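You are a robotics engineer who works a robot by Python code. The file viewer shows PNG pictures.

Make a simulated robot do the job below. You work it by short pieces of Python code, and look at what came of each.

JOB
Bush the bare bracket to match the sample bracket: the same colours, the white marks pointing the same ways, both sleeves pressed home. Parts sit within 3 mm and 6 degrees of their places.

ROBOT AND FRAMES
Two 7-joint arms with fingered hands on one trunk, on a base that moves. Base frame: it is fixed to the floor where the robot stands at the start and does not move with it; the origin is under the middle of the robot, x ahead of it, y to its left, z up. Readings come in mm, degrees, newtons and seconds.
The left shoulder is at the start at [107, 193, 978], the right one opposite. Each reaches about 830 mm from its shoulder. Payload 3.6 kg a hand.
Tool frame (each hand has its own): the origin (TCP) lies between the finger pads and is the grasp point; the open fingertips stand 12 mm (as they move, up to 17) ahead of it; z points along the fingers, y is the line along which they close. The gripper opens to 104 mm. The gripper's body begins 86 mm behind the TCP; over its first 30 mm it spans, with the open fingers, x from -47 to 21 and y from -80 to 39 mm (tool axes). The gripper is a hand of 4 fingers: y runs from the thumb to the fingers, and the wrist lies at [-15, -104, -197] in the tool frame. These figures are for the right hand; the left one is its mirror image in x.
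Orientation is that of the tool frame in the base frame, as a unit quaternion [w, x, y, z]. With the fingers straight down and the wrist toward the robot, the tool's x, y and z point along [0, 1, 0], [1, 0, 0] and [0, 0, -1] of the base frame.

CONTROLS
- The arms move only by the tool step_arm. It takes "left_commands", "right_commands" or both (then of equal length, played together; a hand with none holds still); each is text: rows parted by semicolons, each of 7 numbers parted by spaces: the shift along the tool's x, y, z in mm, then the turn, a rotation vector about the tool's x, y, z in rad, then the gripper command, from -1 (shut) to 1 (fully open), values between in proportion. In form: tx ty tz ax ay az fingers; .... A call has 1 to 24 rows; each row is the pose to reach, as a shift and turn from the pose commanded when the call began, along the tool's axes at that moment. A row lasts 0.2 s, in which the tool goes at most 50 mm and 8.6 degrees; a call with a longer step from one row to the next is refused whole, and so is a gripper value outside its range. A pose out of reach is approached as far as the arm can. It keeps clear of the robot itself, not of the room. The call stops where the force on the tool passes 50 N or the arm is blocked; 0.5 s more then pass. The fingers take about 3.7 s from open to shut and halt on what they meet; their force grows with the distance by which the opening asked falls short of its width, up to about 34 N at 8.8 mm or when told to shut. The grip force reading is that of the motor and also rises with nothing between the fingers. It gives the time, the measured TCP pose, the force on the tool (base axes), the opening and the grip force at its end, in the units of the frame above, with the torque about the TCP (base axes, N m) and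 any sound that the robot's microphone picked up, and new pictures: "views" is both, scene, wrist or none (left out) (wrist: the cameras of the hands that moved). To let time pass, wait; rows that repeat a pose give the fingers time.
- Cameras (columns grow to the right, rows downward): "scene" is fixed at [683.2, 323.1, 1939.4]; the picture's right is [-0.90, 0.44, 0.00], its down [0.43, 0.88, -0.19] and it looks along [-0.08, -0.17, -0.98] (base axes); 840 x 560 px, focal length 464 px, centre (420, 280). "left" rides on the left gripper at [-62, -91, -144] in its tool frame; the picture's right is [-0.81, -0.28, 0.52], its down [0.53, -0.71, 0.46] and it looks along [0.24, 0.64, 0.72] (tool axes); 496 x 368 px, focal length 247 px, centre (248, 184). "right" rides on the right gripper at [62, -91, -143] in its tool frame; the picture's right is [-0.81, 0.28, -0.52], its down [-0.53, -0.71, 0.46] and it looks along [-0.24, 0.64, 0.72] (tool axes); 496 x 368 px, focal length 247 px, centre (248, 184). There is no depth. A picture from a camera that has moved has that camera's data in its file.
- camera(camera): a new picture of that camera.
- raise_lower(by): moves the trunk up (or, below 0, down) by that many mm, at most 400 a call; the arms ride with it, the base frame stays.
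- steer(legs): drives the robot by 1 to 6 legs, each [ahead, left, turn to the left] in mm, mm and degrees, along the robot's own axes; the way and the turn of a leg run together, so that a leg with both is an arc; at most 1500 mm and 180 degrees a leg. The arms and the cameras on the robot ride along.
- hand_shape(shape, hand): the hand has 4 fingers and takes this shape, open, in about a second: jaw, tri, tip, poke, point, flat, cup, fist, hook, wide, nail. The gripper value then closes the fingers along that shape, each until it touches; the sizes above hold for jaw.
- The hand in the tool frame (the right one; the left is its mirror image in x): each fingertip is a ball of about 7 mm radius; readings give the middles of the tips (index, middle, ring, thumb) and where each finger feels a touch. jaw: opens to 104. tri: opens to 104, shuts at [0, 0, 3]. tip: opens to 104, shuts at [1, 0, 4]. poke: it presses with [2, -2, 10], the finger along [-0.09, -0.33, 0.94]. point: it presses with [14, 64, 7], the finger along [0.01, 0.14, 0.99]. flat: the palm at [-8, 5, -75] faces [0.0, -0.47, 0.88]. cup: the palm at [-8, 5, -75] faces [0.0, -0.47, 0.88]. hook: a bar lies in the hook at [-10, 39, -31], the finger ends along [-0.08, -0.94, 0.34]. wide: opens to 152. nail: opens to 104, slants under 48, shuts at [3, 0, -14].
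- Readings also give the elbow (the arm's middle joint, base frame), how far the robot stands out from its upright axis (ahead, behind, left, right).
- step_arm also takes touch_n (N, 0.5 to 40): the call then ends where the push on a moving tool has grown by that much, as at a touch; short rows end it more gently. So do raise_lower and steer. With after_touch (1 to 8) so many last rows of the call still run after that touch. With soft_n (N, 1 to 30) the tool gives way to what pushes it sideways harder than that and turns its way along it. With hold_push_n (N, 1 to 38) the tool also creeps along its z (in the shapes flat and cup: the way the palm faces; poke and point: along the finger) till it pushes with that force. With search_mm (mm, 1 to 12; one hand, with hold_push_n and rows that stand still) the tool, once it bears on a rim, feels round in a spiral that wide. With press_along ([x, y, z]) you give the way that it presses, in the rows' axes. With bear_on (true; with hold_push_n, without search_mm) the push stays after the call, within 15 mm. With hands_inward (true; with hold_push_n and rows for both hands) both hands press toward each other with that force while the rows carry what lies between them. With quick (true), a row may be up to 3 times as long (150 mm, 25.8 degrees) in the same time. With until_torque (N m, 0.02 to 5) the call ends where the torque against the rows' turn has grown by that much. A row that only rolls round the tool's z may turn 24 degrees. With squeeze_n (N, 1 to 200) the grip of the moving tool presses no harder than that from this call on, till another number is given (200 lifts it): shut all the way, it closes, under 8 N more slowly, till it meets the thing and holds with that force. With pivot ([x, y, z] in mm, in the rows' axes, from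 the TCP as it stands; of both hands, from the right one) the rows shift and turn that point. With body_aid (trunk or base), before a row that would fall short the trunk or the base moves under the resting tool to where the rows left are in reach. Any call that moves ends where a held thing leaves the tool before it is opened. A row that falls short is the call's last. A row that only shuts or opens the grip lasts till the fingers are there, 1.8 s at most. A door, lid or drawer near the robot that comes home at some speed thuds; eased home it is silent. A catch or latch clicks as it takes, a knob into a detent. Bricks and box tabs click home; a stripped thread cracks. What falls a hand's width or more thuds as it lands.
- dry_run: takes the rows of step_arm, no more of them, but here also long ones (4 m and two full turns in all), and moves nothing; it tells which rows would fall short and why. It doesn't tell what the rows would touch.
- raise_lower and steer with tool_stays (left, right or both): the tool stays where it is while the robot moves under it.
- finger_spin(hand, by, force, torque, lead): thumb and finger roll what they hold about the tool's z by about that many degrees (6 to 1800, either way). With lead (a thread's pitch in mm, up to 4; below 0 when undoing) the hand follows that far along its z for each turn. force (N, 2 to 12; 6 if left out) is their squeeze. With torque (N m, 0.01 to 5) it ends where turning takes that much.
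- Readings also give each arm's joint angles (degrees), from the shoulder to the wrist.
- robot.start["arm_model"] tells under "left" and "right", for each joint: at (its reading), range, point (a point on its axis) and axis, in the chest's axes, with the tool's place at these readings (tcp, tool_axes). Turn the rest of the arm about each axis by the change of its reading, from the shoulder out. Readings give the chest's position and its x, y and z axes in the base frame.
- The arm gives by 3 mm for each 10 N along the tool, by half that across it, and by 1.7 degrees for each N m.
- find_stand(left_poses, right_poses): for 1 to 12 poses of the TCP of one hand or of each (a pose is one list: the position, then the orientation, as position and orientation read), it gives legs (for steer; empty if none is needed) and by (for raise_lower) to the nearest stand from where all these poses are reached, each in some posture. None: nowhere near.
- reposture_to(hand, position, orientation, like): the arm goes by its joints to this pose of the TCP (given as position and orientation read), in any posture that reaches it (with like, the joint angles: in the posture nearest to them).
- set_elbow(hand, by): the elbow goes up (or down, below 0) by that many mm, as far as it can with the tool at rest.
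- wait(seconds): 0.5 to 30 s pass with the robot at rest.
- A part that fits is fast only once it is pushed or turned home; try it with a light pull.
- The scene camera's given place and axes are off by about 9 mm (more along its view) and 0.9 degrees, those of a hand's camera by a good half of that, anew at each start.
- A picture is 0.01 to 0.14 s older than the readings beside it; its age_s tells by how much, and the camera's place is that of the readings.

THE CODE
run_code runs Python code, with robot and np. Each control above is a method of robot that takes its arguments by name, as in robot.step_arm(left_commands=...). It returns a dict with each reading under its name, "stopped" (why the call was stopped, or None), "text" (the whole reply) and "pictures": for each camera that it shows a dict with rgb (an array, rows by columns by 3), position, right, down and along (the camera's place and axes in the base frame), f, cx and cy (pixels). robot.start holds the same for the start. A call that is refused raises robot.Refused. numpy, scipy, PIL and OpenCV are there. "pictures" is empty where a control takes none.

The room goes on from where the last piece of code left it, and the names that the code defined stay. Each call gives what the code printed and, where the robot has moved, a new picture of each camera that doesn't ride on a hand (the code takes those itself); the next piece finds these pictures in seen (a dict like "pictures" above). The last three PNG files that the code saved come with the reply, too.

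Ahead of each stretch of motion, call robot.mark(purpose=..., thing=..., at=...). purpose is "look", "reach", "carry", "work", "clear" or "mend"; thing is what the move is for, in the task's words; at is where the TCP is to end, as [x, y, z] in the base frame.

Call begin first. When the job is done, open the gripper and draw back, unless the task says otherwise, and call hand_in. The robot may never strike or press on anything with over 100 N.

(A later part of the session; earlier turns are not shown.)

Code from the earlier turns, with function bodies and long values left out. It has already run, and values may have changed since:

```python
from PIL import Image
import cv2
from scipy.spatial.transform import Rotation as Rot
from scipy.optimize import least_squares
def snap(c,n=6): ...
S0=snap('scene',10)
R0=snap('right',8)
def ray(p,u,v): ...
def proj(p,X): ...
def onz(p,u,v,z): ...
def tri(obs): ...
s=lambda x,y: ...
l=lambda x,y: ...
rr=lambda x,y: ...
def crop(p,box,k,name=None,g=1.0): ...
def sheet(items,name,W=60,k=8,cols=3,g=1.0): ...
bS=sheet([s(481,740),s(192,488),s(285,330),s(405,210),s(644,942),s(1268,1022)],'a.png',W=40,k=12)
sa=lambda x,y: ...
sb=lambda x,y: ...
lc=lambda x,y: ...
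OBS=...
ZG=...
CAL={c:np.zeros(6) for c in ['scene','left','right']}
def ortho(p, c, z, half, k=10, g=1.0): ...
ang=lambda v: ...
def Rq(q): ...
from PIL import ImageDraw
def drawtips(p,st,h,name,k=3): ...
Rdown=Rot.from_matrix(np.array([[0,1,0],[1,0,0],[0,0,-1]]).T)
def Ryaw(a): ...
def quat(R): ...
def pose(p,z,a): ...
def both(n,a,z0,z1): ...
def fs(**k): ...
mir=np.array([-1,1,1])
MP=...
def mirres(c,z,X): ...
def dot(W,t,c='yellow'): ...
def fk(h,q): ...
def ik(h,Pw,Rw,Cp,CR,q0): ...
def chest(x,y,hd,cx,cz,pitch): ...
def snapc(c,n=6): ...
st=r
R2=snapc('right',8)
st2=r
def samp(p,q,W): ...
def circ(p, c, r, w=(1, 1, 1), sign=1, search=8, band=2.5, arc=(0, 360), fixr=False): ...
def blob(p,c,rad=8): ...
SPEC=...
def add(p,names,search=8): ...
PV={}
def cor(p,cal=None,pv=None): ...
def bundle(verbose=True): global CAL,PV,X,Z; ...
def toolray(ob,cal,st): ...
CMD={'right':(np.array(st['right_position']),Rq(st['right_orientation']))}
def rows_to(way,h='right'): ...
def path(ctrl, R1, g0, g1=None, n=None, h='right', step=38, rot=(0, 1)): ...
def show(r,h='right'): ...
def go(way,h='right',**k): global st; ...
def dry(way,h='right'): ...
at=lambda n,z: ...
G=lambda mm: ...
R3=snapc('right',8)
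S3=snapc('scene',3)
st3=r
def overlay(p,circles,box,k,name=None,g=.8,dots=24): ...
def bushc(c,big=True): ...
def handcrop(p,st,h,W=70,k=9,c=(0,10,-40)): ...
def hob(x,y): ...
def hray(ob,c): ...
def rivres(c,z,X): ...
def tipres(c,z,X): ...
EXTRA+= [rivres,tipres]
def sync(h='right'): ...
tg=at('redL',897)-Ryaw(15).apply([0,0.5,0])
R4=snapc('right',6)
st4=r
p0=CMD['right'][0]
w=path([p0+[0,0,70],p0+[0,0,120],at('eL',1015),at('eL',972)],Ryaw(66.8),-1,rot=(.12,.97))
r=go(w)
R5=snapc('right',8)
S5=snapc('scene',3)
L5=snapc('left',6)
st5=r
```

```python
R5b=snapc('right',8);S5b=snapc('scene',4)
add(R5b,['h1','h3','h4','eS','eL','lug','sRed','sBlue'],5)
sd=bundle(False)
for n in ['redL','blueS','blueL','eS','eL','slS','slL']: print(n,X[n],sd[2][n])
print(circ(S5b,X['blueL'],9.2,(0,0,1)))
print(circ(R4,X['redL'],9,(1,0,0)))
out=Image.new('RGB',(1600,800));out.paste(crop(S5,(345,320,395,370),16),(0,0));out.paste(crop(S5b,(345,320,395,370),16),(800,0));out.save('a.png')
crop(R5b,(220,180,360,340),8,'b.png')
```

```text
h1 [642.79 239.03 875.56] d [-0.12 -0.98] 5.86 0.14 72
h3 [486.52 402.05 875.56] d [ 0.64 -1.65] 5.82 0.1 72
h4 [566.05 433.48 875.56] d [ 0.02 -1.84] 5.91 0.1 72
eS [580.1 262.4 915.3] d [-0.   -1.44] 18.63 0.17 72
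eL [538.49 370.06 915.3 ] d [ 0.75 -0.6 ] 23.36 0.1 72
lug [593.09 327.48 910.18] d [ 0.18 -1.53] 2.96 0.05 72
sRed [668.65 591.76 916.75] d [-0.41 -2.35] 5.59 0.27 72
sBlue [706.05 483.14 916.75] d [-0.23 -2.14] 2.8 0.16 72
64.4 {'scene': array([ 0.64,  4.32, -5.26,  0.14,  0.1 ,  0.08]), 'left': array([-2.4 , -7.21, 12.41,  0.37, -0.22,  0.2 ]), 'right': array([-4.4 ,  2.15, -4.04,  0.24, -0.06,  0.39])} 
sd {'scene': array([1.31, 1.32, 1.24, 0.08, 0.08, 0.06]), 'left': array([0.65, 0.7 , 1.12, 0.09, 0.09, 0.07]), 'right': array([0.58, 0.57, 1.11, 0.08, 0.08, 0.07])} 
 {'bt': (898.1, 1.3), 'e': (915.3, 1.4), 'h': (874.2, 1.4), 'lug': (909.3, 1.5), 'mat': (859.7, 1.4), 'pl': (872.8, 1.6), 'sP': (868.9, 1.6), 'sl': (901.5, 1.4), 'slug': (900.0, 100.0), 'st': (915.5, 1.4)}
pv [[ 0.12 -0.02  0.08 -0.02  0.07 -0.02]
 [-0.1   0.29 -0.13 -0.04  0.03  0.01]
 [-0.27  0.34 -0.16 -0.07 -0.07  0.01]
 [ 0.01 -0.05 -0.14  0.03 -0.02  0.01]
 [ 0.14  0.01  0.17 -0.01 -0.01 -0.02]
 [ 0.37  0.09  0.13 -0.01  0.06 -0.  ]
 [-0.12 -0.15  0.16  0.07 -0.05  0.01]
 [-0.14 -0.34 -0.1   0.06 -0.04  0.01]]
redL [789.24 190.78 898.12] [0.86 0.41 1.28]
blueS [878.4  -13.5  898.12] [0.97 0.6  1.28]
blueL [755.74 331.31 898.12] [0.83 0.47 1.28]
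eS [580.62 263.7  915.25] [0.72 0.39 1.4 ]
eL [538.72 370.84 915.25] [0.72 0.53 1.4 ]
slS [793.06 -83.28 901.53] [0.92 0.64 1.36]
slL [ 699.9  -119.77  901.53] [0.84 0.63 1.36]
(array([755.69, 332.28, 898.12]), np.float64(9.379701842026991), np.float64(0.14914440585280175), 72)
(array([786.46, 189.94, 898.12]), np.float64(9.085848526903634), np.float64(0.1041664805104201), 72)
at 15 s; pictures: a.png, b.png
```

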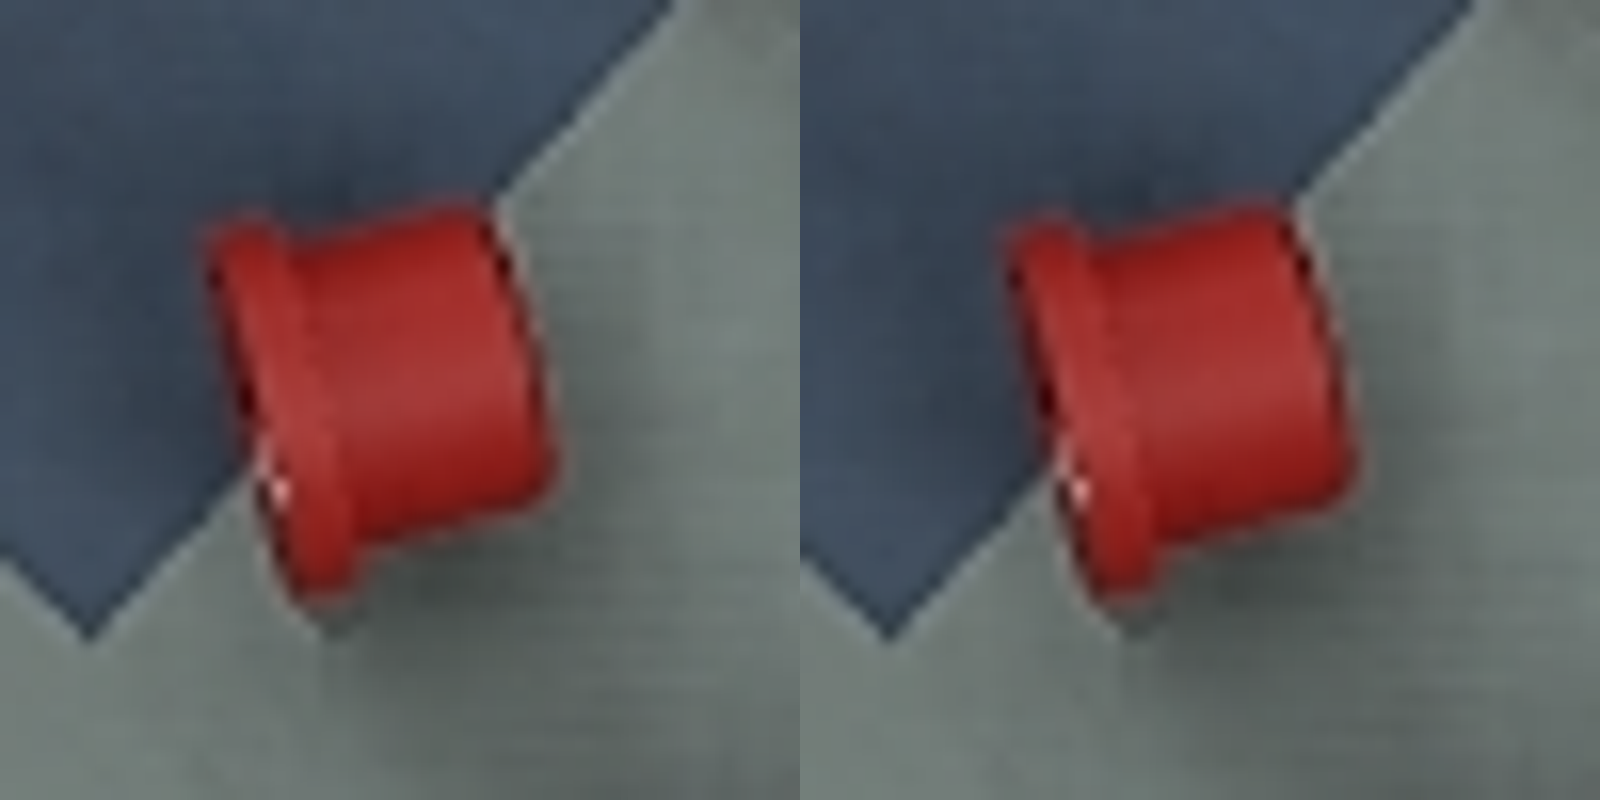

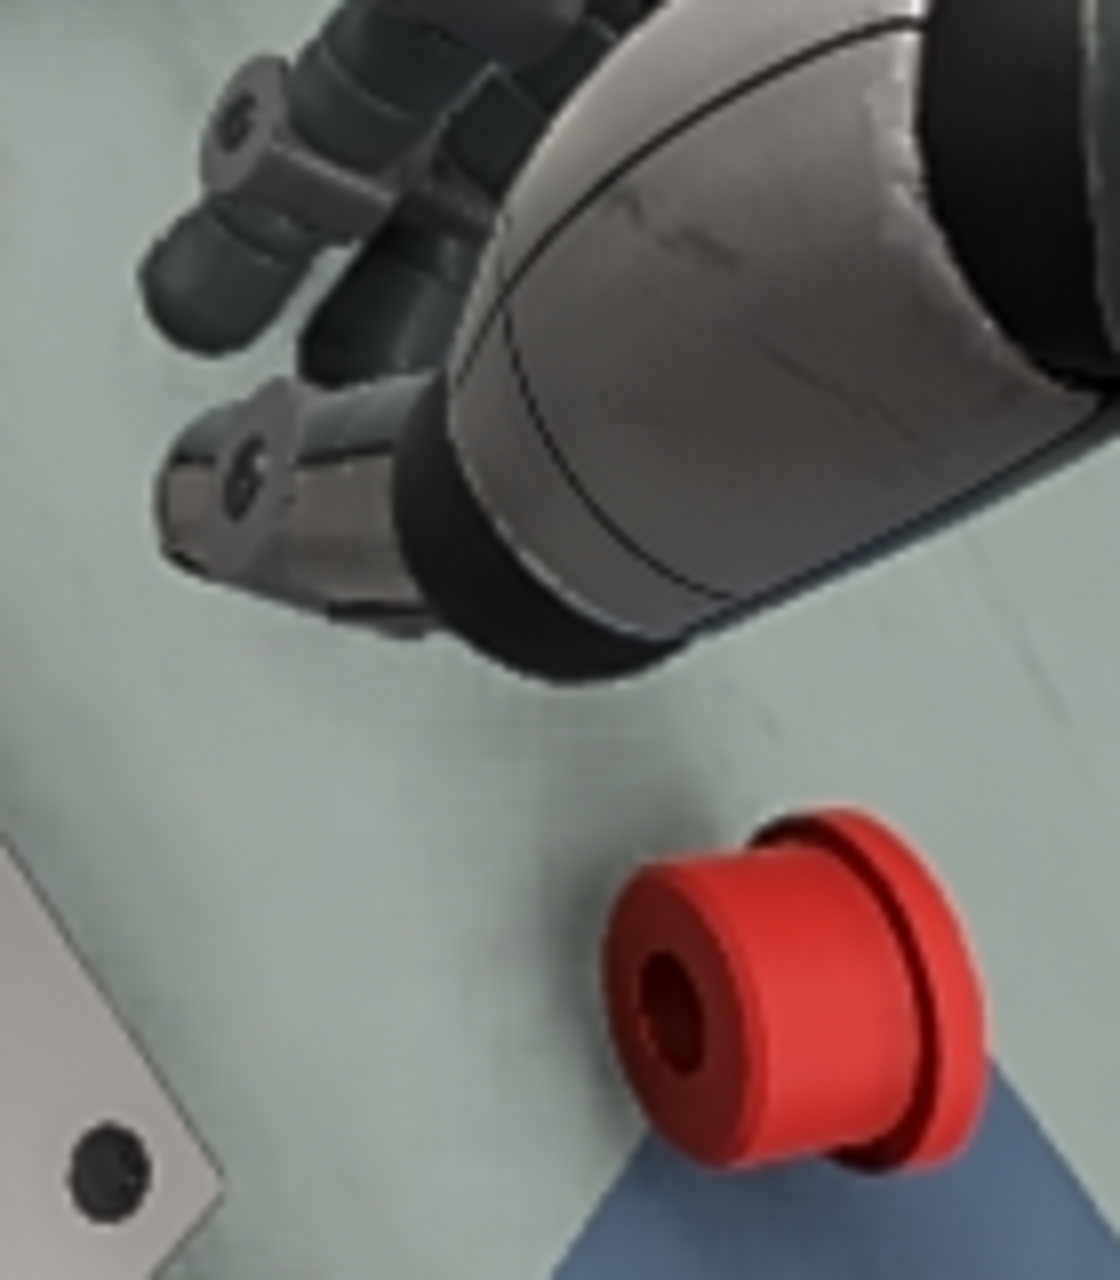

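```python
def ringpts(c,a,r,n=48):
    e1=np.cross(a,[.31,.77,.2]);e1/=np.linalg.norm(e1);e2=np.cross(a,e1);t=np.linspace(0,2*np.pi,n,endpoint=False)
    return c+r*(np.outer(np.cos(t),e1)+np.outer(np.sin(t),e2))
def parts(c,a,F=27,B=22,H=38,T=8,ch=2):
    # c: middle of the foot
    return [np.vstack([ringpts(c,a,B-ch),ringpts(c+ch*a,a,B),ringpts(c+(H-T)*a,a,B)]),np.vstack([ringpts(c+(H-T)*a,a,F),ringpts(c+H*a,a,F)])]
from scipy.spatial import ConvexHull
def sdist(q,ps,E):
    return np.min([ (E@(h:=ConvexHull(proj(q,P_)).equations)[:,:2].T+h[:,2]).max(1) for P_ in ps],0)
def contour(p,box,col='r',k=6):
    im=np.array(crop(p,box,k)).astype(float)
    v=(im[...,0]-im[...,1])/(im[...,0]+im[...,1]+10) if col=='r' else (im[...,2]-im[...,0])/(im[...,0]+im[...,2]+10)
    m=(v>(0.2 if col=='r' else .33)).astype(np.uint8);cs,_=cv2.findContours(m,cv2.RETR_EXTERNAL,cv2.CHAIN_APPROX_NONE)
    return (max(cs,key=len)[::4,0]+.5)/k+box[:2]
Es=[(cor(S5b),contour(S5b,(350,325,390,365))),(cor(R5b),contour(R5b,(285,270,355,335)))]
axv=lambda yw,el:np.array([np.cos(np.radians(yw))*np.cos(np.radians(el)),np.sin(np.radians(yw))*np.cos(np.radians(el)),np.sin(np.radians(el))])
so=least_squares(lambda x:np.concatenate([sdist(q,parts(x[:3],axv(x[3],x[4]),*x[5:]),E) for q,E in Es]),[730,245,882,-10,10,27,22,38,8],loss='soft_l1',f_scale=.4,diff_step=1e-5)
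print(so.x,np.std(so.fun));LY=so.x
c,a=LY[:3],axv(LY[3],LY[4]);print([P_[:,2].min() for P_ in parts(c,a,*LY[5:])],Z['mat'])
im=crop(R5b,(285,270,355,335),12);d=ImageDraw.Draw(im)
for u,v in (proj(cor(R5b),np.vstack(parts(c,a,*LY[5:])+[ringpts(c,a,9)]))-[285,270])*12: d.ellipse((u-1,v-1,u+1,v+1),fill='yellow')
im.save('a.png');crop(R4,(200,130,310,300),8,'b.png',g=.7)
```

```text
[742.63 229.   880.96 -10.58  11.23  26.46  22.3   38.12   8.05] 0.24317186346062897
[np.float64(859.5195337694882), np.float64(860.9150361469738)] 859.6921437820889
at 15 s; pictures: a.png, b.png
```

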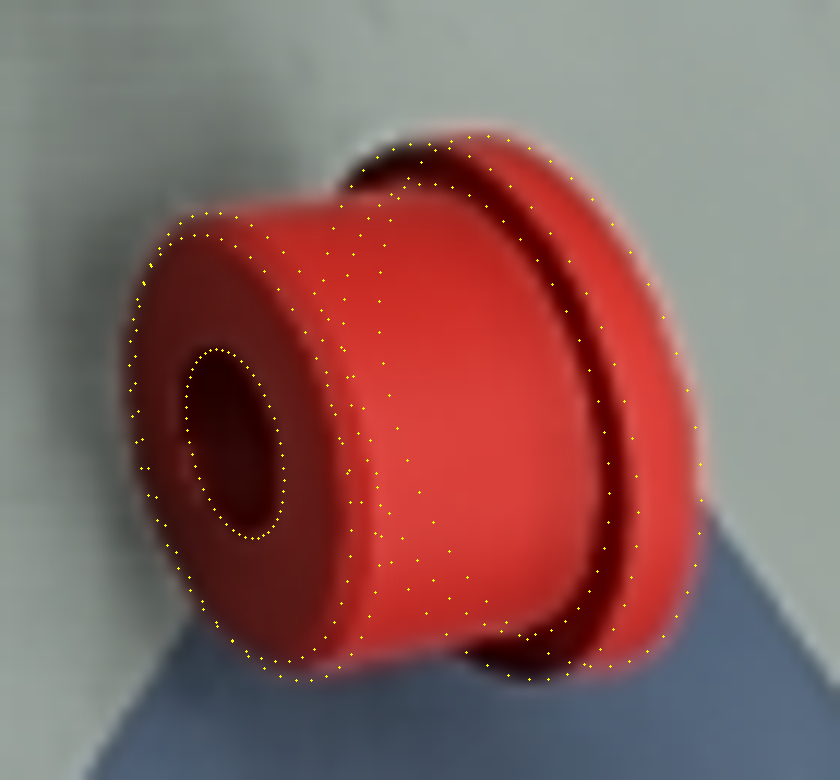

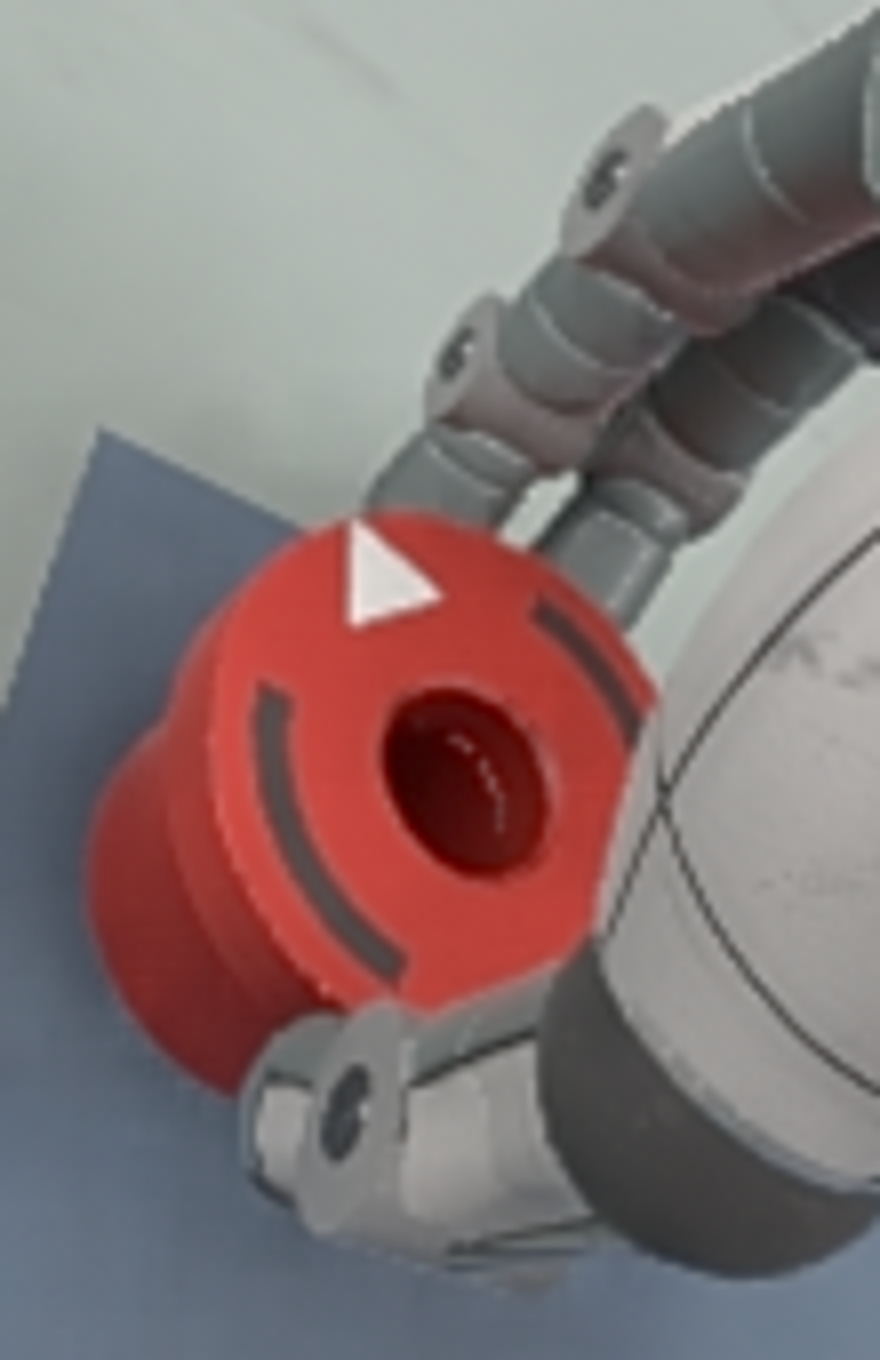

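```python
yw=LY[3];fw=axv(yw,0);up=np.array([0,0,1.])
piv=np.r_[(LY[:3]+4.3*fw)[:2],859.7]
def tipTCP(th,off=0,ty=42,tz=3.6,s_=38.5):
    t=np.radians(th);n=fw*np.cos(t)+up*np.sin(t);tt=-fw*np.sin(t)+up*np.cos(t)
    return piv+(45+off)*n+s_*tt-ty*fw+tz*up
pre=tipTCP(11,8);print(pre,tipTCP(56))
sync();robot.mark(purpose='mend',thing='large red bush',at=tipTCP(56).tolist())
w=path([np.r_[pre[:2],1000],np.r_[pre[:2],938]],Ryaw(yw),G(70),n=13)
r=go(w)
R6=snapc('right',8);S6=snapc('scene',3);st6=r
drawtips(R6,r,'right','a.png')
```

```text
[749.49 227.71 911.21] [698.94 237.16 922.14]
t 18.0 stop None pos [748.5, 228.2, 937.2] yaw/tilt [-10.55  -0.25   0.06] F [0.0, -0.5, 0.4] T [0.02, 0.03, -0.01] gap 72.8 grip 0.1
right_shape: tri
right_fingertips: [[9.3, 42.1, 3.8], [-9.0, 41.5, 3.4], [-25.4, -7.3, -55.5], [-0.2, -44.0, 2.5]]
right_joint angles: [116.4, 24.0, -91.6, 92.3, -129.2, 90.2, -85.3]
right_elbow: [580.7, -50.5, 1149.6]
right joints allow a turn about the tool's z of: [80.0, -70.0]
chest position: [203.6, 150.7, 1171.5]
at 18 s; pictures: scene, a.png
```

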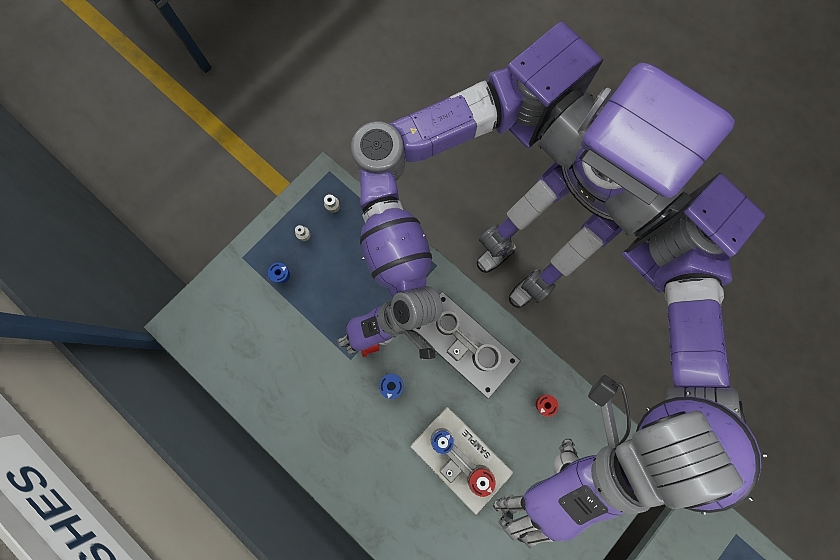

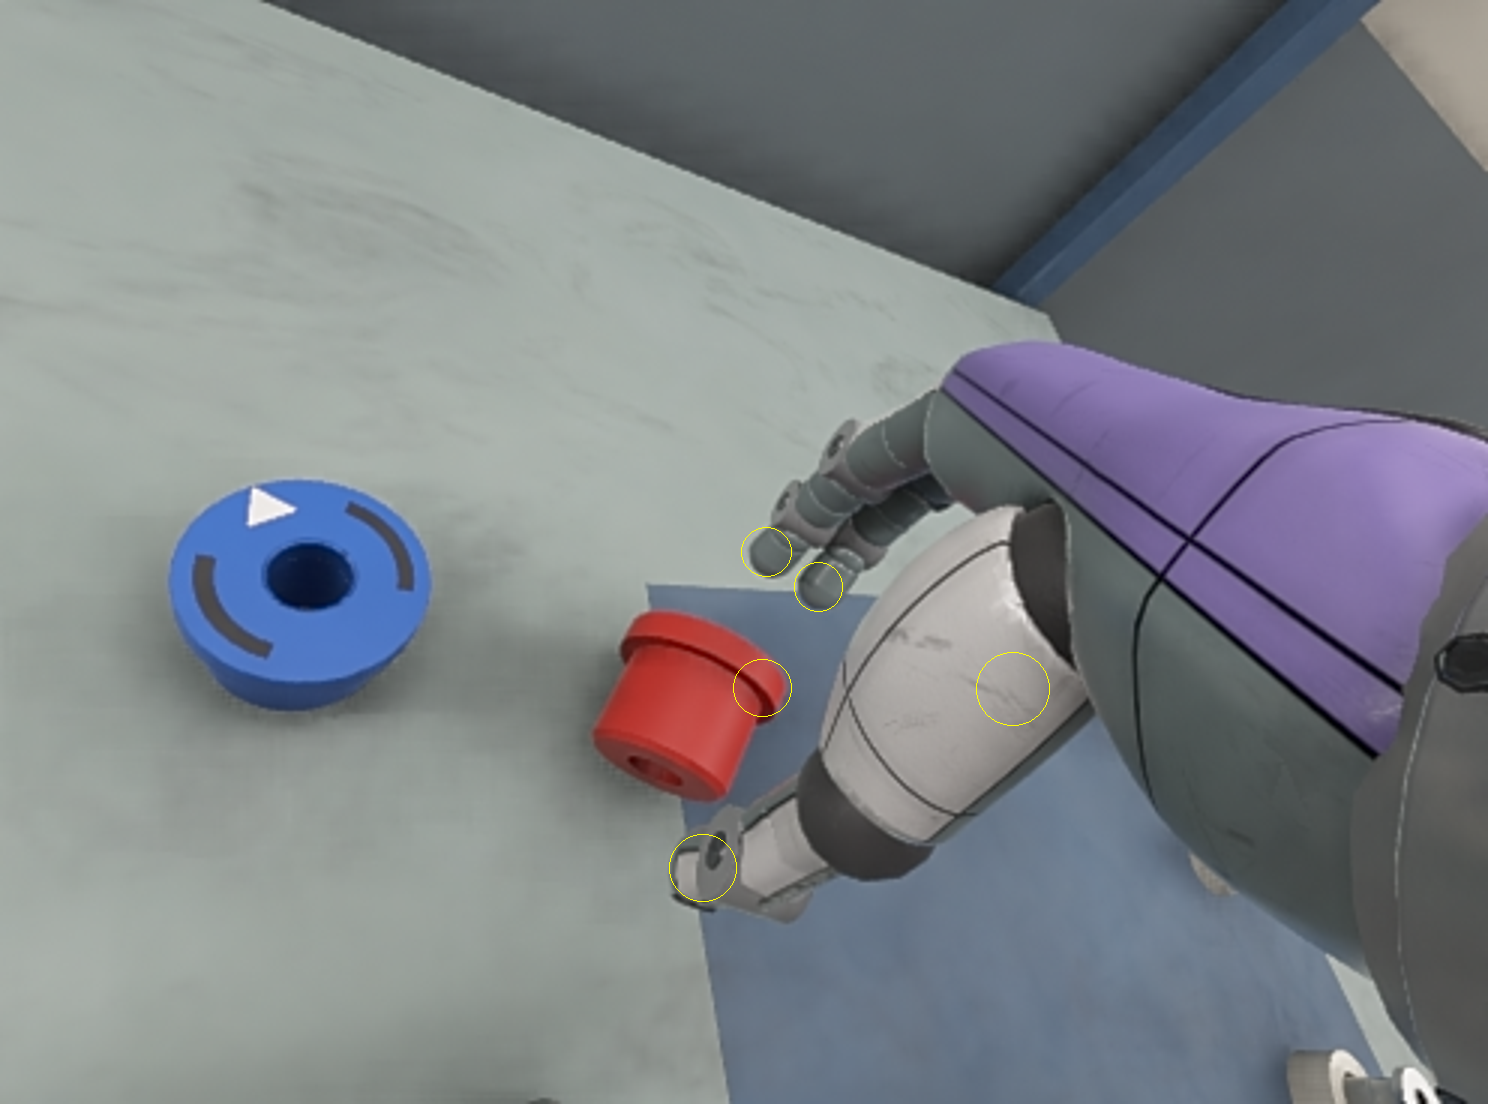

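```python
for p in [S0,S3,S5b,S6]:
    c=circ(p,X['blueL'],9.2,(0,0,1),search=2)[0];print(c,ang(blob(p,X['mblueL'])-c))
Es.append((cor(R6),contour(R6,(190,195,270,275))))
so=least_squares(lambda x:np.concatenate([sdist(q,parts(x[:3],axv(x[3],x[4]),*x[5:]),E) for q,E in Es]),LY,loss='soft_l1',f_scale=.4,diff_step=1e-5)
print(so.x,np.std(so.fun))
print(onz(cor(R6),646/3,583/3,Z['mat']),X['C'])
```

```text
[755.79 331.4  898.12] 52.5928470691352
[755.84 331.47 898.12] 52.53582979574024
[755.7  332.28 898.12] 52.205806550588264
[755.63 332.29 898.12] 52.05718167070677
[742.1  229.16 881.59 -11.14  10.66  26.31  22.1   38.41   8.85] 0.24874553933584875
[816.11 238.47 859.69] [816.97 238.32 859.69]
at 18 s; pictures: none, as the robot has not moved
```

```python
sync();g=G(70);Rt=Ryaw(yw)
robot.mark(purpose='mend',thing='large red bush',at=tipTCP(57).tolist())
w=[(pre+[0,0,16],Rt,g),(pre+[0,0,5],Rt,g),(tipTCP(11,5),Rt,g),(tipTCP(11,1),Rt,g)]+[(tipTCP(t),Rt,g) for t in (15,20,26,32,38,43,48,53,57)]
r=go(w)
R7=snapc('right',3);R7=snapc('right',6);S7=snapc('scene',3);st7=r
drawtips(R7,r,'right','a.png')
```

```text
t 21.1 stop None pos [698.7, 236.1, 923.8] yaw/tilt [-10.55   0.16   0.01] F [-0.2, -0.5, 0.3] T [0.04, 0.01, -0.02] gap 73.2 grip 0.0
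right_shape: tri
right_fingertips: [[9.3, 42.1, 3.8], [-9.0, 41.5, 3.4], [-25.4, -7.3, -55.5], [-0.2, -44.0, 2.5]]
right_joint angles: [114.7, 23.3, -92.6, 101.4, -130.3, 95.4, -76.9]
right_elbow: [580.0, -47.5, 1142.4]
right joints allow a turn about the tool's z of: [110.0, -70.0]
chest position: [203.5, 150.6, 1171.5]
at 21 s; pictures: scene, a.png
```

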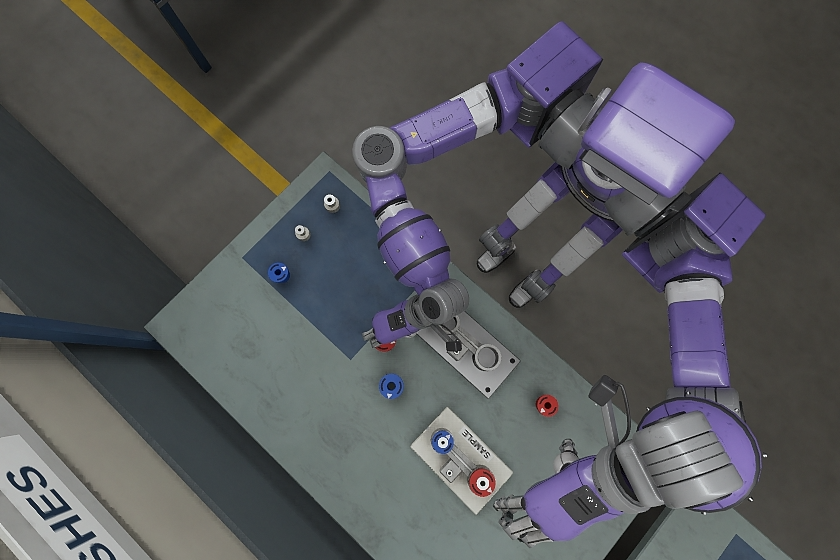

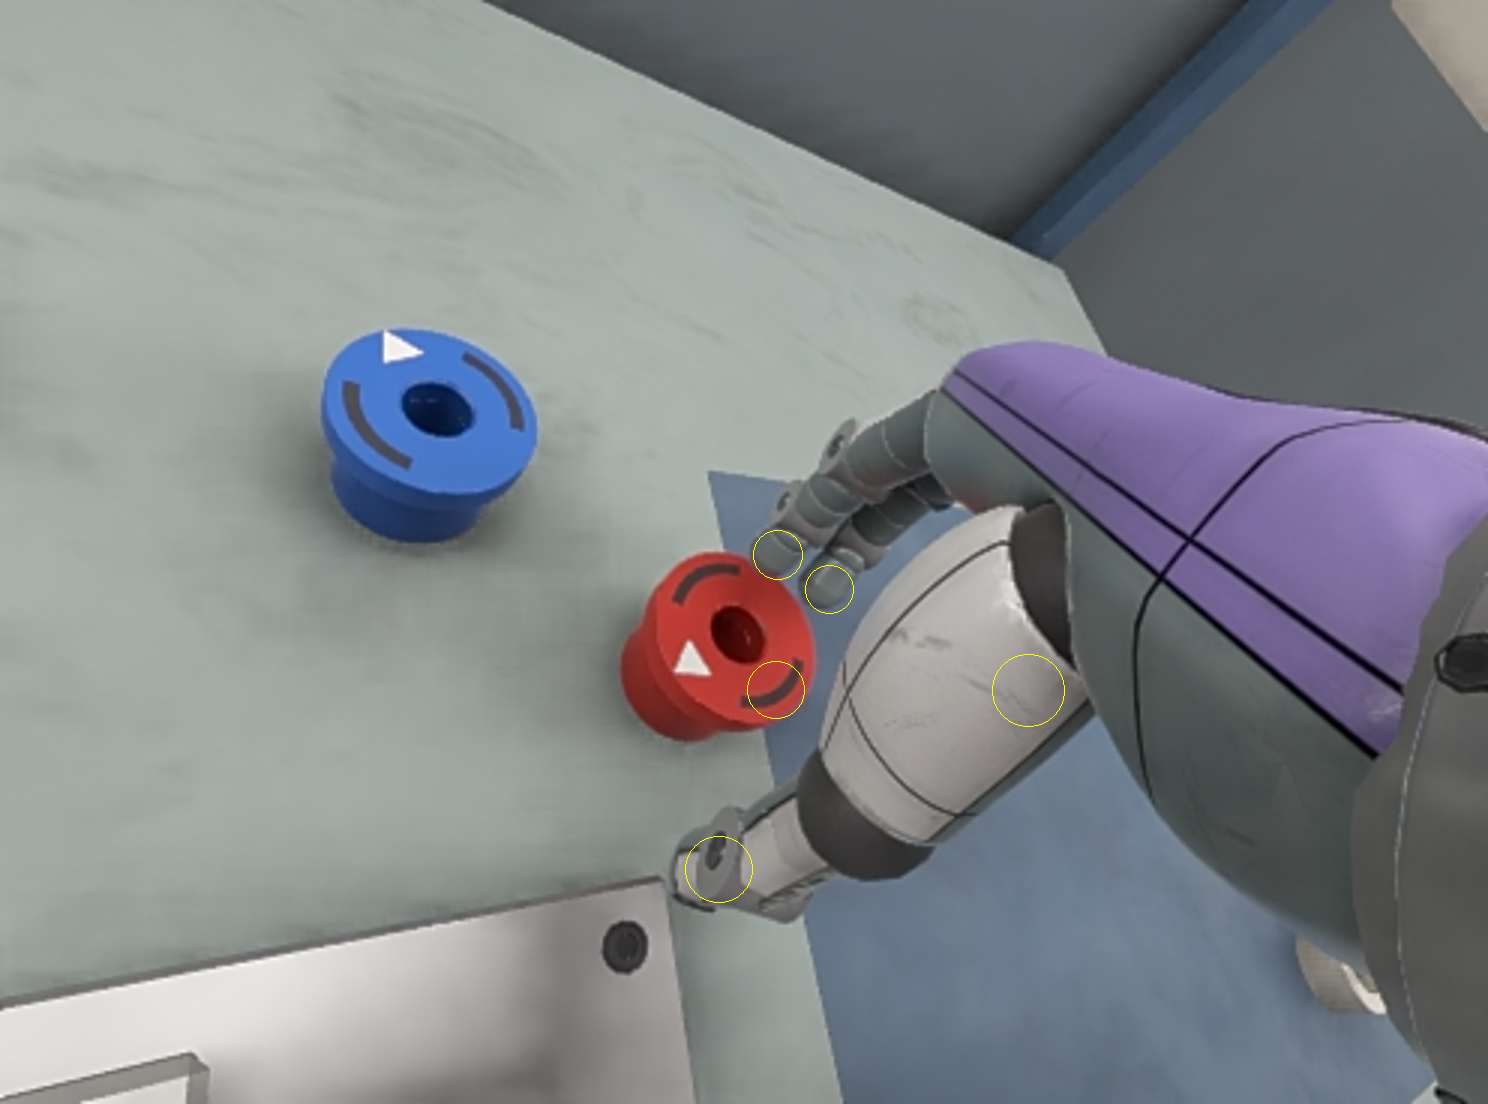

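```python
rc=robot.camera(camera='right');print(rc['text'][:1500])
def camtool(p,s_):
    R=Rq(s_['right_orientation']).inv();cor(p);return R.apply(p['position']-s_['right_position']),R.as_matrix()@p['M']
for p,s_ in [(R0,robot.start),(R2,st2),(R3,st3),(R4,st4),(R5b,st5),(R6,st6),(R7,st7)]: print(camtool(p,s_)[0])
c0=onz(cor(R7),738/3,634/3,Z['bt']);c=circ(R7,c0,9,(1,0,0));print(c);m=blob(R7,onz(cor(R7),692/3,662/3,Z['bt']));print(m,ang(m-c[0]))
print(circ(R7,X['h1'],5.8),X['h1'],circ(R7,X['blueL'],9,(0,0,1)),circ(R6,X['blueL'],9,(0,0,1)))
```

```text
taken
[  61.34  -90.97 -143.12]
[  62.45  -89.82 -144.18]
[  62.09  -90.44 -144.28]
[  62.52  -91.67 -142.98]
[  61.68  -91.6  -142.31]
[  61.39  -89.02 -144.26]
[  64.45  -90.54 -143.46]
(array([726.09, 235.59, 898.12]), np.float64(9.109827823653552), np.float64(0.1496523522875819), 72)
[712.06 248.6  898.12] 137.1618669614347
(array([644.35, 242.4 , 874.23]), np.float64(5.983299985363566), np.float64(0.05596527489417369), 72) [643.76 240.13 874.23] (array([756.25, 334.71, 898.12]), np.float64(9.01267908404701), np.float64(0.09846235952466564), 72) (array([755.15, 331.98, 898.12]), np.float64(8.988283521038563), np.float64(0.05322978603167883), 72)
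at 21 s; pictures: none, as the robot has not moved
```

```python
VS=[(R0,robot.start),(R2,st2),(R3,st3),(R4,st4),(R5b,st5),(R6,st6),(R7,st7)]
Rct=Rot.from_matrix([camtool(p,s_)[1] for p,s_ in VS]);Rm=Rct.mean();print(np.degrees((Rct*Rm.inv()).as_rotvec()))
pct=np.array([62,-91,-143.5])
for k in ('left','right'):
    print(k,[ (np.array(s_[k+'_position'])) for s_ in (st2,st3,st4,st5,st6,st7)] if k=='left' else '')
import inspect
X['blueL2']=X['blueL']+[0,.9,0];SPEC['blueL2']=SPEC['blueL'];OBS['blueL2']=[];ZG['blueL2']='bt'
add(S6,['blueL2'],2);add(R6,['blueL2'],4);add(R7,['blueL2','h1'],4)
X['redS']=onz(cor(S0),*bS(1211,713)[1:],Z['bt']);SPEC['redS']=(7,(1,0,0),1);OBS['redS']=[];ZG['redS']='bt';add(S0,['redS'],2);add(R5b,['redS'],4)
b4=sheet([(R6,646/3,583/3),(R7,707/3,470/3),(R6,1047/3,313/3),(R7,1061/3,268/3),(R5b,415/3,200/3),(R5b,781/3,457/3),(R5b,622/3,525/3),(R5b,412/3,471/3),(R5b,58/3,574/3),(R7,662/3,882/3)],'a.png',W=24,k=12,cols=5)
```

```text
[[ 0.    0.08 -0.2 ]
 [ 0.08 -0.06  0.05]
 [-0.   -0.04  0.03]
 [ 0.03  0.01  0.05]
 [-0.07 -0.02 -0.  ]
 [ 0.07 -0.03  0.06]
 [-0.12  0.06  0.02]]
left [array([ 612. ,  517.1, 1303.8]), array([ 612.3,  517.5, 1303.8]), array([ 612.3,  517.6, 1303.8]), array([ 612.5,  518.4, 1302. ]), array([ 612.8,  518.1, 1301.9]), array([ 612.7,  517.9, 1302. ])]
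right 
blueL2 [755.63 332.29 898.12] d [-0.11  0.08] 9.38 0.16 72
blueL2 [755.14 331.98 898.12] d [-0.59 -0.23] 8.99 0.05 72
blueL2 [756.25 334.71 898.12] d [0.51 2.51] 9.01 0.1 72
h1 [644.35 242.4  874.23] d [0.59 2.27] 5.98 0.05 72
redS [467.82 520.81 898.12] d [0.37 0.23] 7.2 0.15 72
redS [468.09 519.93 898.12] d [ 0.65 -0.64] 7.04 0.1 72
at 21 s; pictures: a.png
```

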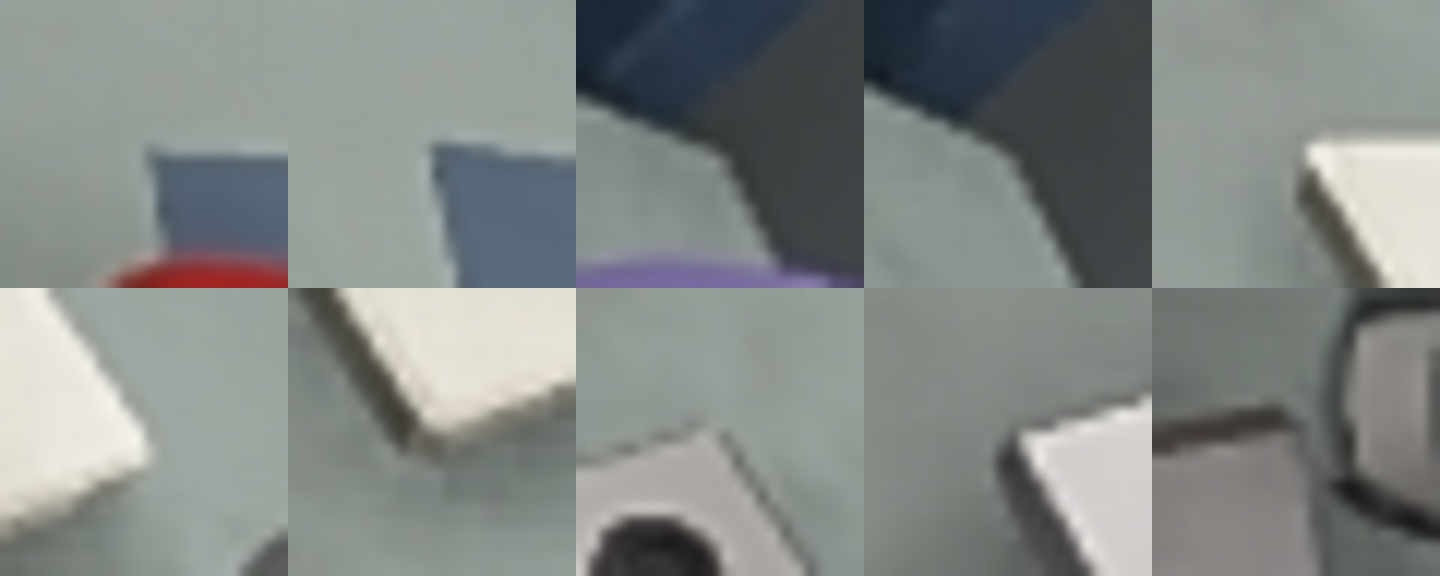

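```python
OBS['C']+=[b4(147,149),b4(430,144)];OBS['T2']+=[b4(722,155)+(.6,),b4(1014,156)+(.6,)];OBS['sP']+=[b4(1300,141)+(.6,)];OBS['sP2']+=[b4(157,449)+(.6,)];OBS['sP3']+=[b4(432,436)+(.6,)];OBS['P4']+=[b4(716,421)+(.6,)];OBS['P3']+=[b4(1013,432)+(.6,)];OBS['P1']+=[b4(1301,427)+(.6,)]
def nomray(p,u,v,cal):
    # ray in the (right hand's) tool frame, from the nominal mount
    M=Rm.as_matrix().copy()
    if p['cam']=='left': M=np.diag(mir)@M@np.diag(mir)
    q=dict(p);q['M']=M;q['position']=pct*(mir if p['cam']=='left' else 1)
    return ray(cor(q,cal,{}),u,v)
def toolray(ob,cal,st): return nomray(*ob[:3],cal)
_hray=hray
def hray(ob,c):
    return nomray(*ob[:3],c) if ob[0]['cam']=='right' else _hray(ob,c)
def bundle(verbose=False):
    global CAL,X,Z,PV
    names=list(OBS);gs=sorted(set(ZG.get(n,n) for n in names))
    views={id(o[0]):o[0] for n in names for o in OBS[n]};hv=[i for i in views if views[i]['cam']!='scene']
    x0=np.concatenate([CAL[c] for c in ['scene','left','right']]+[[Z.get(g,900.) for g in gs]]+[X[n][:2] if n in X else onz(*OBS[n][0][:3],900)[:2] for n in names]+[PV.get(i,np.zeros(6)) for i in hv])
    D={i:np.array([(k,o[1],o[2],o[3] if len(o)>3 else (0.15 if o[0]['cam']=='scene' else 0.3)) for k,n in enumerate(names) for o in OBS[n] if id(o[0])==i]) for i in views}
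    def unpack(x):
        cal={c:x[6*i:6*i+6] for i,c in enumerate(['scene','left','right'])}
        z=dict(zip(gs,x[18:18+len(gs)]));o=18+len(gs);o2=o+2*len(names)
        return cal,z,{n:np.array([x[o+2*i],x[o+2*i+1],z[ZG.get(n,n)]]) for i,n in enumerate(names)},{i:x[o2+6*k:o2+6*k+6] for k,i in enumerate(hv)}
    def res(x):
        cal,z,XX,pv=unpack(x);A=np.array([XX[n] for n in names])
        r=[cal['scene']/[5,5,9,.55,.55,.55],cal['left']/[3,3,6,.32,.32,.32],cal['right']/[3,3,6,.32,.32,.32],(x[18:18+len(gs)]-900)/100]+[v/[.7,.7,.7,.12,.12,.12] for v in pv.values()]
        for i,d in D.items(): r.append(((proj(cor(views[i],cal,pv),A[d[:,0].astype(int)])-d[:,1:3])/d[:,3:]).ravel())
        for f in EXTRA: r.append(np.atleast_1d(f(cal,z,XX)))
        return np.concatenate(r)
    sol=least_squares(res,x0,loss='soft_l1',f_scale=2,x_scale='jac',max_nfev=12,ftol=1e-4)
    CAL,Z,Xn,pv=unpack(sol.x);X.update(Xn);PV.update(pv)
    sd=unpack(np.sqrt(np.diag(np.linalg.inv(sol.jac.T@sol.jac))))
    if verbose:
        for n in names: print(n,X[n],sd[2][n],np.round([np.linalg.norm(proj(cor(o[0]),X[n])-o[1:3]) for o in OBS[n]],1))
    print(round(sol.cost,1),CAL['right'],'sd',sd[0]['right'],'\n',{k:(round(float(Z[k]),1),round(float(sd[1][k]),1)) for k in Z})
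    return sd
sd=bundle(True)
def tcp_of(p):
    q=cor(p,{'right':np.zeros(6)});M=np.stack([q['right'],q['down'],q['along']],1);R=Rot.from_matrix(M)*Rm.inv()
    return q['position']-R.apply(pct),R
yt=lambda R:(R*Rdown.inv()).as_euler('zyx',degrees=True)
for p,s_ in VS: t,R=tcp_of(p);print(t-s_['right_position'],yt(R))
c=circ(R7,c0,9,(1,0,0))[0];m=blob(R7,onz(cor(R7),692/3,662/3,Z['bt']));print(c,ang(m-c));X['red2']=c
print(circ(R7,c,26.8,(1,-1,0),-1,0,arc=(-100,30),fixr=True))
print(tcp_of(R7)[0],CMD['right'][0])
t,R=tcp_of(R4);print(R.inv().apply(circ(R4,X['redL'],9,(1,0,0))[0]-t))
```

```text
A [ 669.89 -207.53  859.49] [0.88 0.91 1.38] [0.1 0.2]
B [949.61 -97.56 859.49] [1.08 0.85 1.38] [0.  0.1 0.1 0.2]
C [817.38 238.47 859.49] [0.87 0.46 1.38] [0.1 0.5 0.2 0.2 0.2 0.  0.2 0.2]
D [537.57 128.05 859.49] [0.72 0.52 1.38] [0.1 0.1 0.2]
T1 [ 662.02 -262.12  859.49] [0.92 1.03 1.38] [0.2 1.4]
T2 [1217.68  -43.98  859.49] [1.52 0.98 1.38] [0.1 0.5 0.3 0.3 0.4]
P1 [661.21 233.01 873.93] [0.76 0.49 1.44] [0.2 0.7 0.3 0.2]
P2 [557.18 191.42 873.93] [0.73 0.49 1.44] [0.4 0.1 0.4]
h1 [643.98 240.33 874.54] [0.73 0.44 1.36] [0.1 0.  0.  0.1 0.  0.1]
h2 [563.83 208.74 874.54] [0.72 0.47 1.36] [0.1 0.1 0.  0.1]
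h3 [486.62 404.11 874.54] [0.79 0.61 1.36] [0. 0.]
h4 [566.72 435.8  874.54] [0.78 0.62 1.36] [0.  0.1 0.1]
P3 [469.74 411.86 873.93] [0.84 0.67 1.44] [0.2 0.9]
P4 [574.19 453.28 873.93] [0.8  0.65 1.44] [0.1 0.2 0.2]
lug [593.79 329.21 909.83] [0.74 0.49 1.5 ] [0.1 0.1 0.2]
redL [789.59 190.85 898.2 ] [0.81 0.46 1.28] [0.1 0.1 0.1 0.1 0.1 0.2]
blueS [878.8 -13.6 898.2] [0.93 0.67 1.28] [0.2 0.1 0.3 0.2 0.1 0.3]
mredL [800.22 208.49 898.2 ] [0.84 0.48 1.28] [0.1 0.1 0.3 0.2 0.2]
mblueS [863.05 -16.34 898.2 ] [0.92 0.68 1.28] [0.1 0.1 0.3 0.7 0.2]
slS [793.35 -83.44 901.77] [0.88 0.73 1.35] [0.  0.3 0.1]
slL [ 700.12 -119.93  901.77] [0.81 0.74 1.35] [0.1 0.2 0.3]
blueL [756.04 331.62 898.2 ] [0.79 0.48 1.28] [0.  0.1 0.  0.1 0.1 0.2 0. ]
mblueL [768.38 348.04 898.2 ] [0.83 0.54 1.28] [0.2 0.2 0.6 0.3]
sRed [669.87 594.93 915.8 ] [0.85 0.8  1.43] [0.3 0.  0.  0.2]
sBlue [707.26 485.86 915.8 ] [0.82 0.62 1.43] [0.1 0.2 0.1]
sP [598.44 617.38 869.25] [0.9  0.91 1.53] [0.3 0.3 0.3 0.3]
slug [723.18 549.36 900.  ] [  3.74  21.21 100.  ] [0.]
eS [580.74 263.9  915.88] [0.71 0.42 1.42] [0.2 0.2 0.2 0.2]
eL [538.79 371.14 915.88] [0.73 0.54 1.42] [0.1 0.2 0.3]
sP2 [776.62 467.97 869.25] [0.91 0.66 1.53] [0.1 0.2 0.7 0.7]
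sP3 [664.69 428.14 869.25] [0.84 0.62 1.53] [0.2 0.5 0.6]
blueL2 [756.01 332.7  898.2 ] [0.81 0.47 1.28] [0.1 0.2 0.3]
redS [467.81 521.21 898.2 ] [0.85 0.77 1.28] [0.1 0.2]
70.7 [-3.59  1.62 -4.23  0.21 -0.13  0.36] sd [0.59 0.6  1.08 0.09 0.09 0.08] 
 {'bt': (898.2, 1.3), 'e': (915.9, 1.4), 'h': (874.5, 1.4), 'lug': (909.8, 1.5), 'mat': (859.5, 1.4), 'pl': (873.9, 1.4), 'sP': (869.3, 1.5), 'sl': (901.8, 1.4), 'slug': (900.0, 100.0), 'st': (915.8, 1.4)}
[ 0.38 -0.59 -0.3 ] [-0.02 -0.11 -0.09]
[0.8  0.6  0.85] [14.88 -0.12 -0.01]
[-0.31  0.23  0.25] [14.9  -0.06  0.01]
[-0.83 -0.15 -0.68] [14.89 -0.13 -0.01]
[-0.42  0.07 -0.7 ] [51.35  0.41 -0.  ]
[ 1.73 -0.42  1.23] [-10.56  -0.23   0.06]
[ 0.62  0.81 -0.09] [-10.58   0.07  -0.04]
[726.07 233.54 898.12] 137.2638200547405
(array([726.73, 232.98, 898.12]), 26.8, np.float64(0.16219175087844206), 72)
[699.32 236.91 923.71] [697.93 237.35 922.01]
[-1.56  0.77 -1.57]
at 21 s; pictures: none, as the robot has not moved
```

```python
for nm,u,v,xs in [('DIP',257.2,174,(15,17,19)),('PIP',200+605/8,130+180/8,(18,20,22)),('thIP',243.4,269,(17,20.5))]:
    o,d=nomray(R4,u,v,CAL);print(nm,[o+d*(x-o[0])/d[0] for x in xs])
o,d=nomray(*MP[5][1][:3],CAL);o1,d1=nomray(*MP[5][0][:3],CAL);o1=o1*mir;d1=d1*mir;t=np.linalg.lstsq(np.c_[d1,-d],o-o1,rcond=None)[0];print('thumb IP open',o+t[1]*d)
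Cp=np.array(st['chest position']);CR=np.array(st['chest axes']).T
for ya in (26,36,46):
    q=np.array(st['right_joint angles'])
    for P_,a_ in [(at('red2',888),ya),(at('eL',970),ya-26),(at('eL',925),ya-26)]:
        q,e,m_,el=ik('right',P_,Ryaw(a_),Cp,CR,q);print(ya,q.round(),round(e,1),round(m_))
    dry([(at('red2',920),Ryaw(ya),.4),(at('red2',886),Ryaw(ya),.4),(at('red2',965),Ryaw(ya),-1),(at('eL',970),Ryaw(ya-26),-1),(at('eL',920),Ryaw(ya-26),-1)])
```

```text
DIP [array([15.  , 42.48, -5.41]), array([ 17.  ,  36.95, -10.94]), array([ 19.  ,  31.42, -16.48])]
PIP [array([ 18.  ,  41.65, -35.06]), array([ 20.  ,  35.81, -39.69]), array([ 22.  ,  29.97, -44.31])]
thIP [array([ 17.  , -48.99, -38.28]), array([ 20.5 , -52.4 , -45.98])]
thumb IP open [  8.69 -53.84 -18.05]
26 [ 115.   33. -100.  100. -130.   62. -111.] 0.0 34
26 [ 137.   -5. -104.  103. -107.   90.  -56.] 0.0 18
26 [ 131.   -7. -108.  102. -112.   90.  -54.] 0.0 16
every row is in reach
right fingertips at the last pose, as now bent (base frame): [[582.0, 379.0, 918.0], [582.0, 361.0, 918.0], [533.0, 345.0, 977.0], [496.0, 370.0, 919.0]]
36 [ 115.   35.  -99.  100. -125.   55. -124.] 0.0 39
36 [ 136.   -2. -103.  107. -112.   87.  -64.] 0.0 21
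36 [ 130.   -3. -107.  106. -118.   86.  -62.] 0.0 20
every row is in reach
right fingertips at the last pose, as now bent (base frame): [[580.0, 386.0, 918.0], [583.0, 368.0, 918.0], [538.0, 344.0, 977.0], [497.0, 362.0, 919.0]]
46 [ 117.   36. -102.   98. -117.   47. -137.] 0.0 35
46 [ 134.    2. -102.  110. -116.   84.  -73.] 0.0 25
46 [ 128.    1. -106.  109. -122.   82.  -71.] 0.0 24
every row is in reach
right fingertips at the last pose, as now bent (base frame): [[577.0, 393.0, 918.0], [583.0, 376.0, 918.0], [542.0, 344.0, 977.0], [499.0, 355.0, 919.0]]
at 21 s; pictures: scene
```

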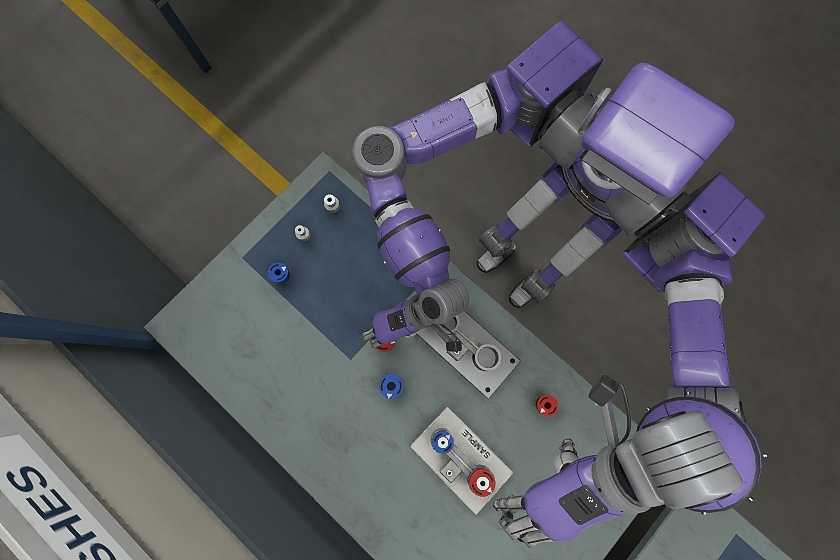

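```python
CMD['right']=(tcp_of(R7)[0]*.7+.3*CMD['right'][0],CMD['right'][1])
X['red2']=np.array([726.4,233.3,898.2]);Rg=Ryaw(41);tg=at('red2',881.7)-Rg.apply([-.3,.7,0])
robot.mark(purpose='mend',thing='large red bush',at=tg.tolist())
w=path([np.r_[tg[:2],924],np.r_[tg[:2],914]],Rg,g,n=8)
w+=[(np.r_[tg[:2],z],Rg,g) for z in (903,892,884,881.7)]+[(tg,Rg,-1)]
r=go(w,squeeze_n=11)
R8=snapc('right',8);st8=r
drawtips(R8,r,'right','a.png');crop(R8,(200,130,310,300),7,'b.png',g=.7)
```

```text
t 25.9 stop None pos [728.0, 232.4, 882.2] yaw/tilt [40.97  0.1   0.05] F [0.2, 0.2, 0.8] T [0.01, -0.03, -0.05] gap 35.6 grip 7.8
right_shape: tri
right_fingertips: [[8.7, 23.3, 4.6], [-9.0, 23.8, 3.3], [-24.5, -7.2, -61.8], [-0.3, -29.9, 2.4]]
right_touch: [[8.3, 19.4, 1.1], [-5.9, 19.1, 3.8], -, [0.2, -26.3, -4.8]]
right_joint angles: [111.3, 36.4, -94.8, 98.2, -123.5, 53.7, -133.0]
right_elbow: [568.4, -116.7, 1126.6]
right joints allow a turn about the tool's z of: [140.0, -20.0]
chest position: [203.5, 150.6, 1171.5]
at 26 s; pictures: scene, a.png, b.png
```

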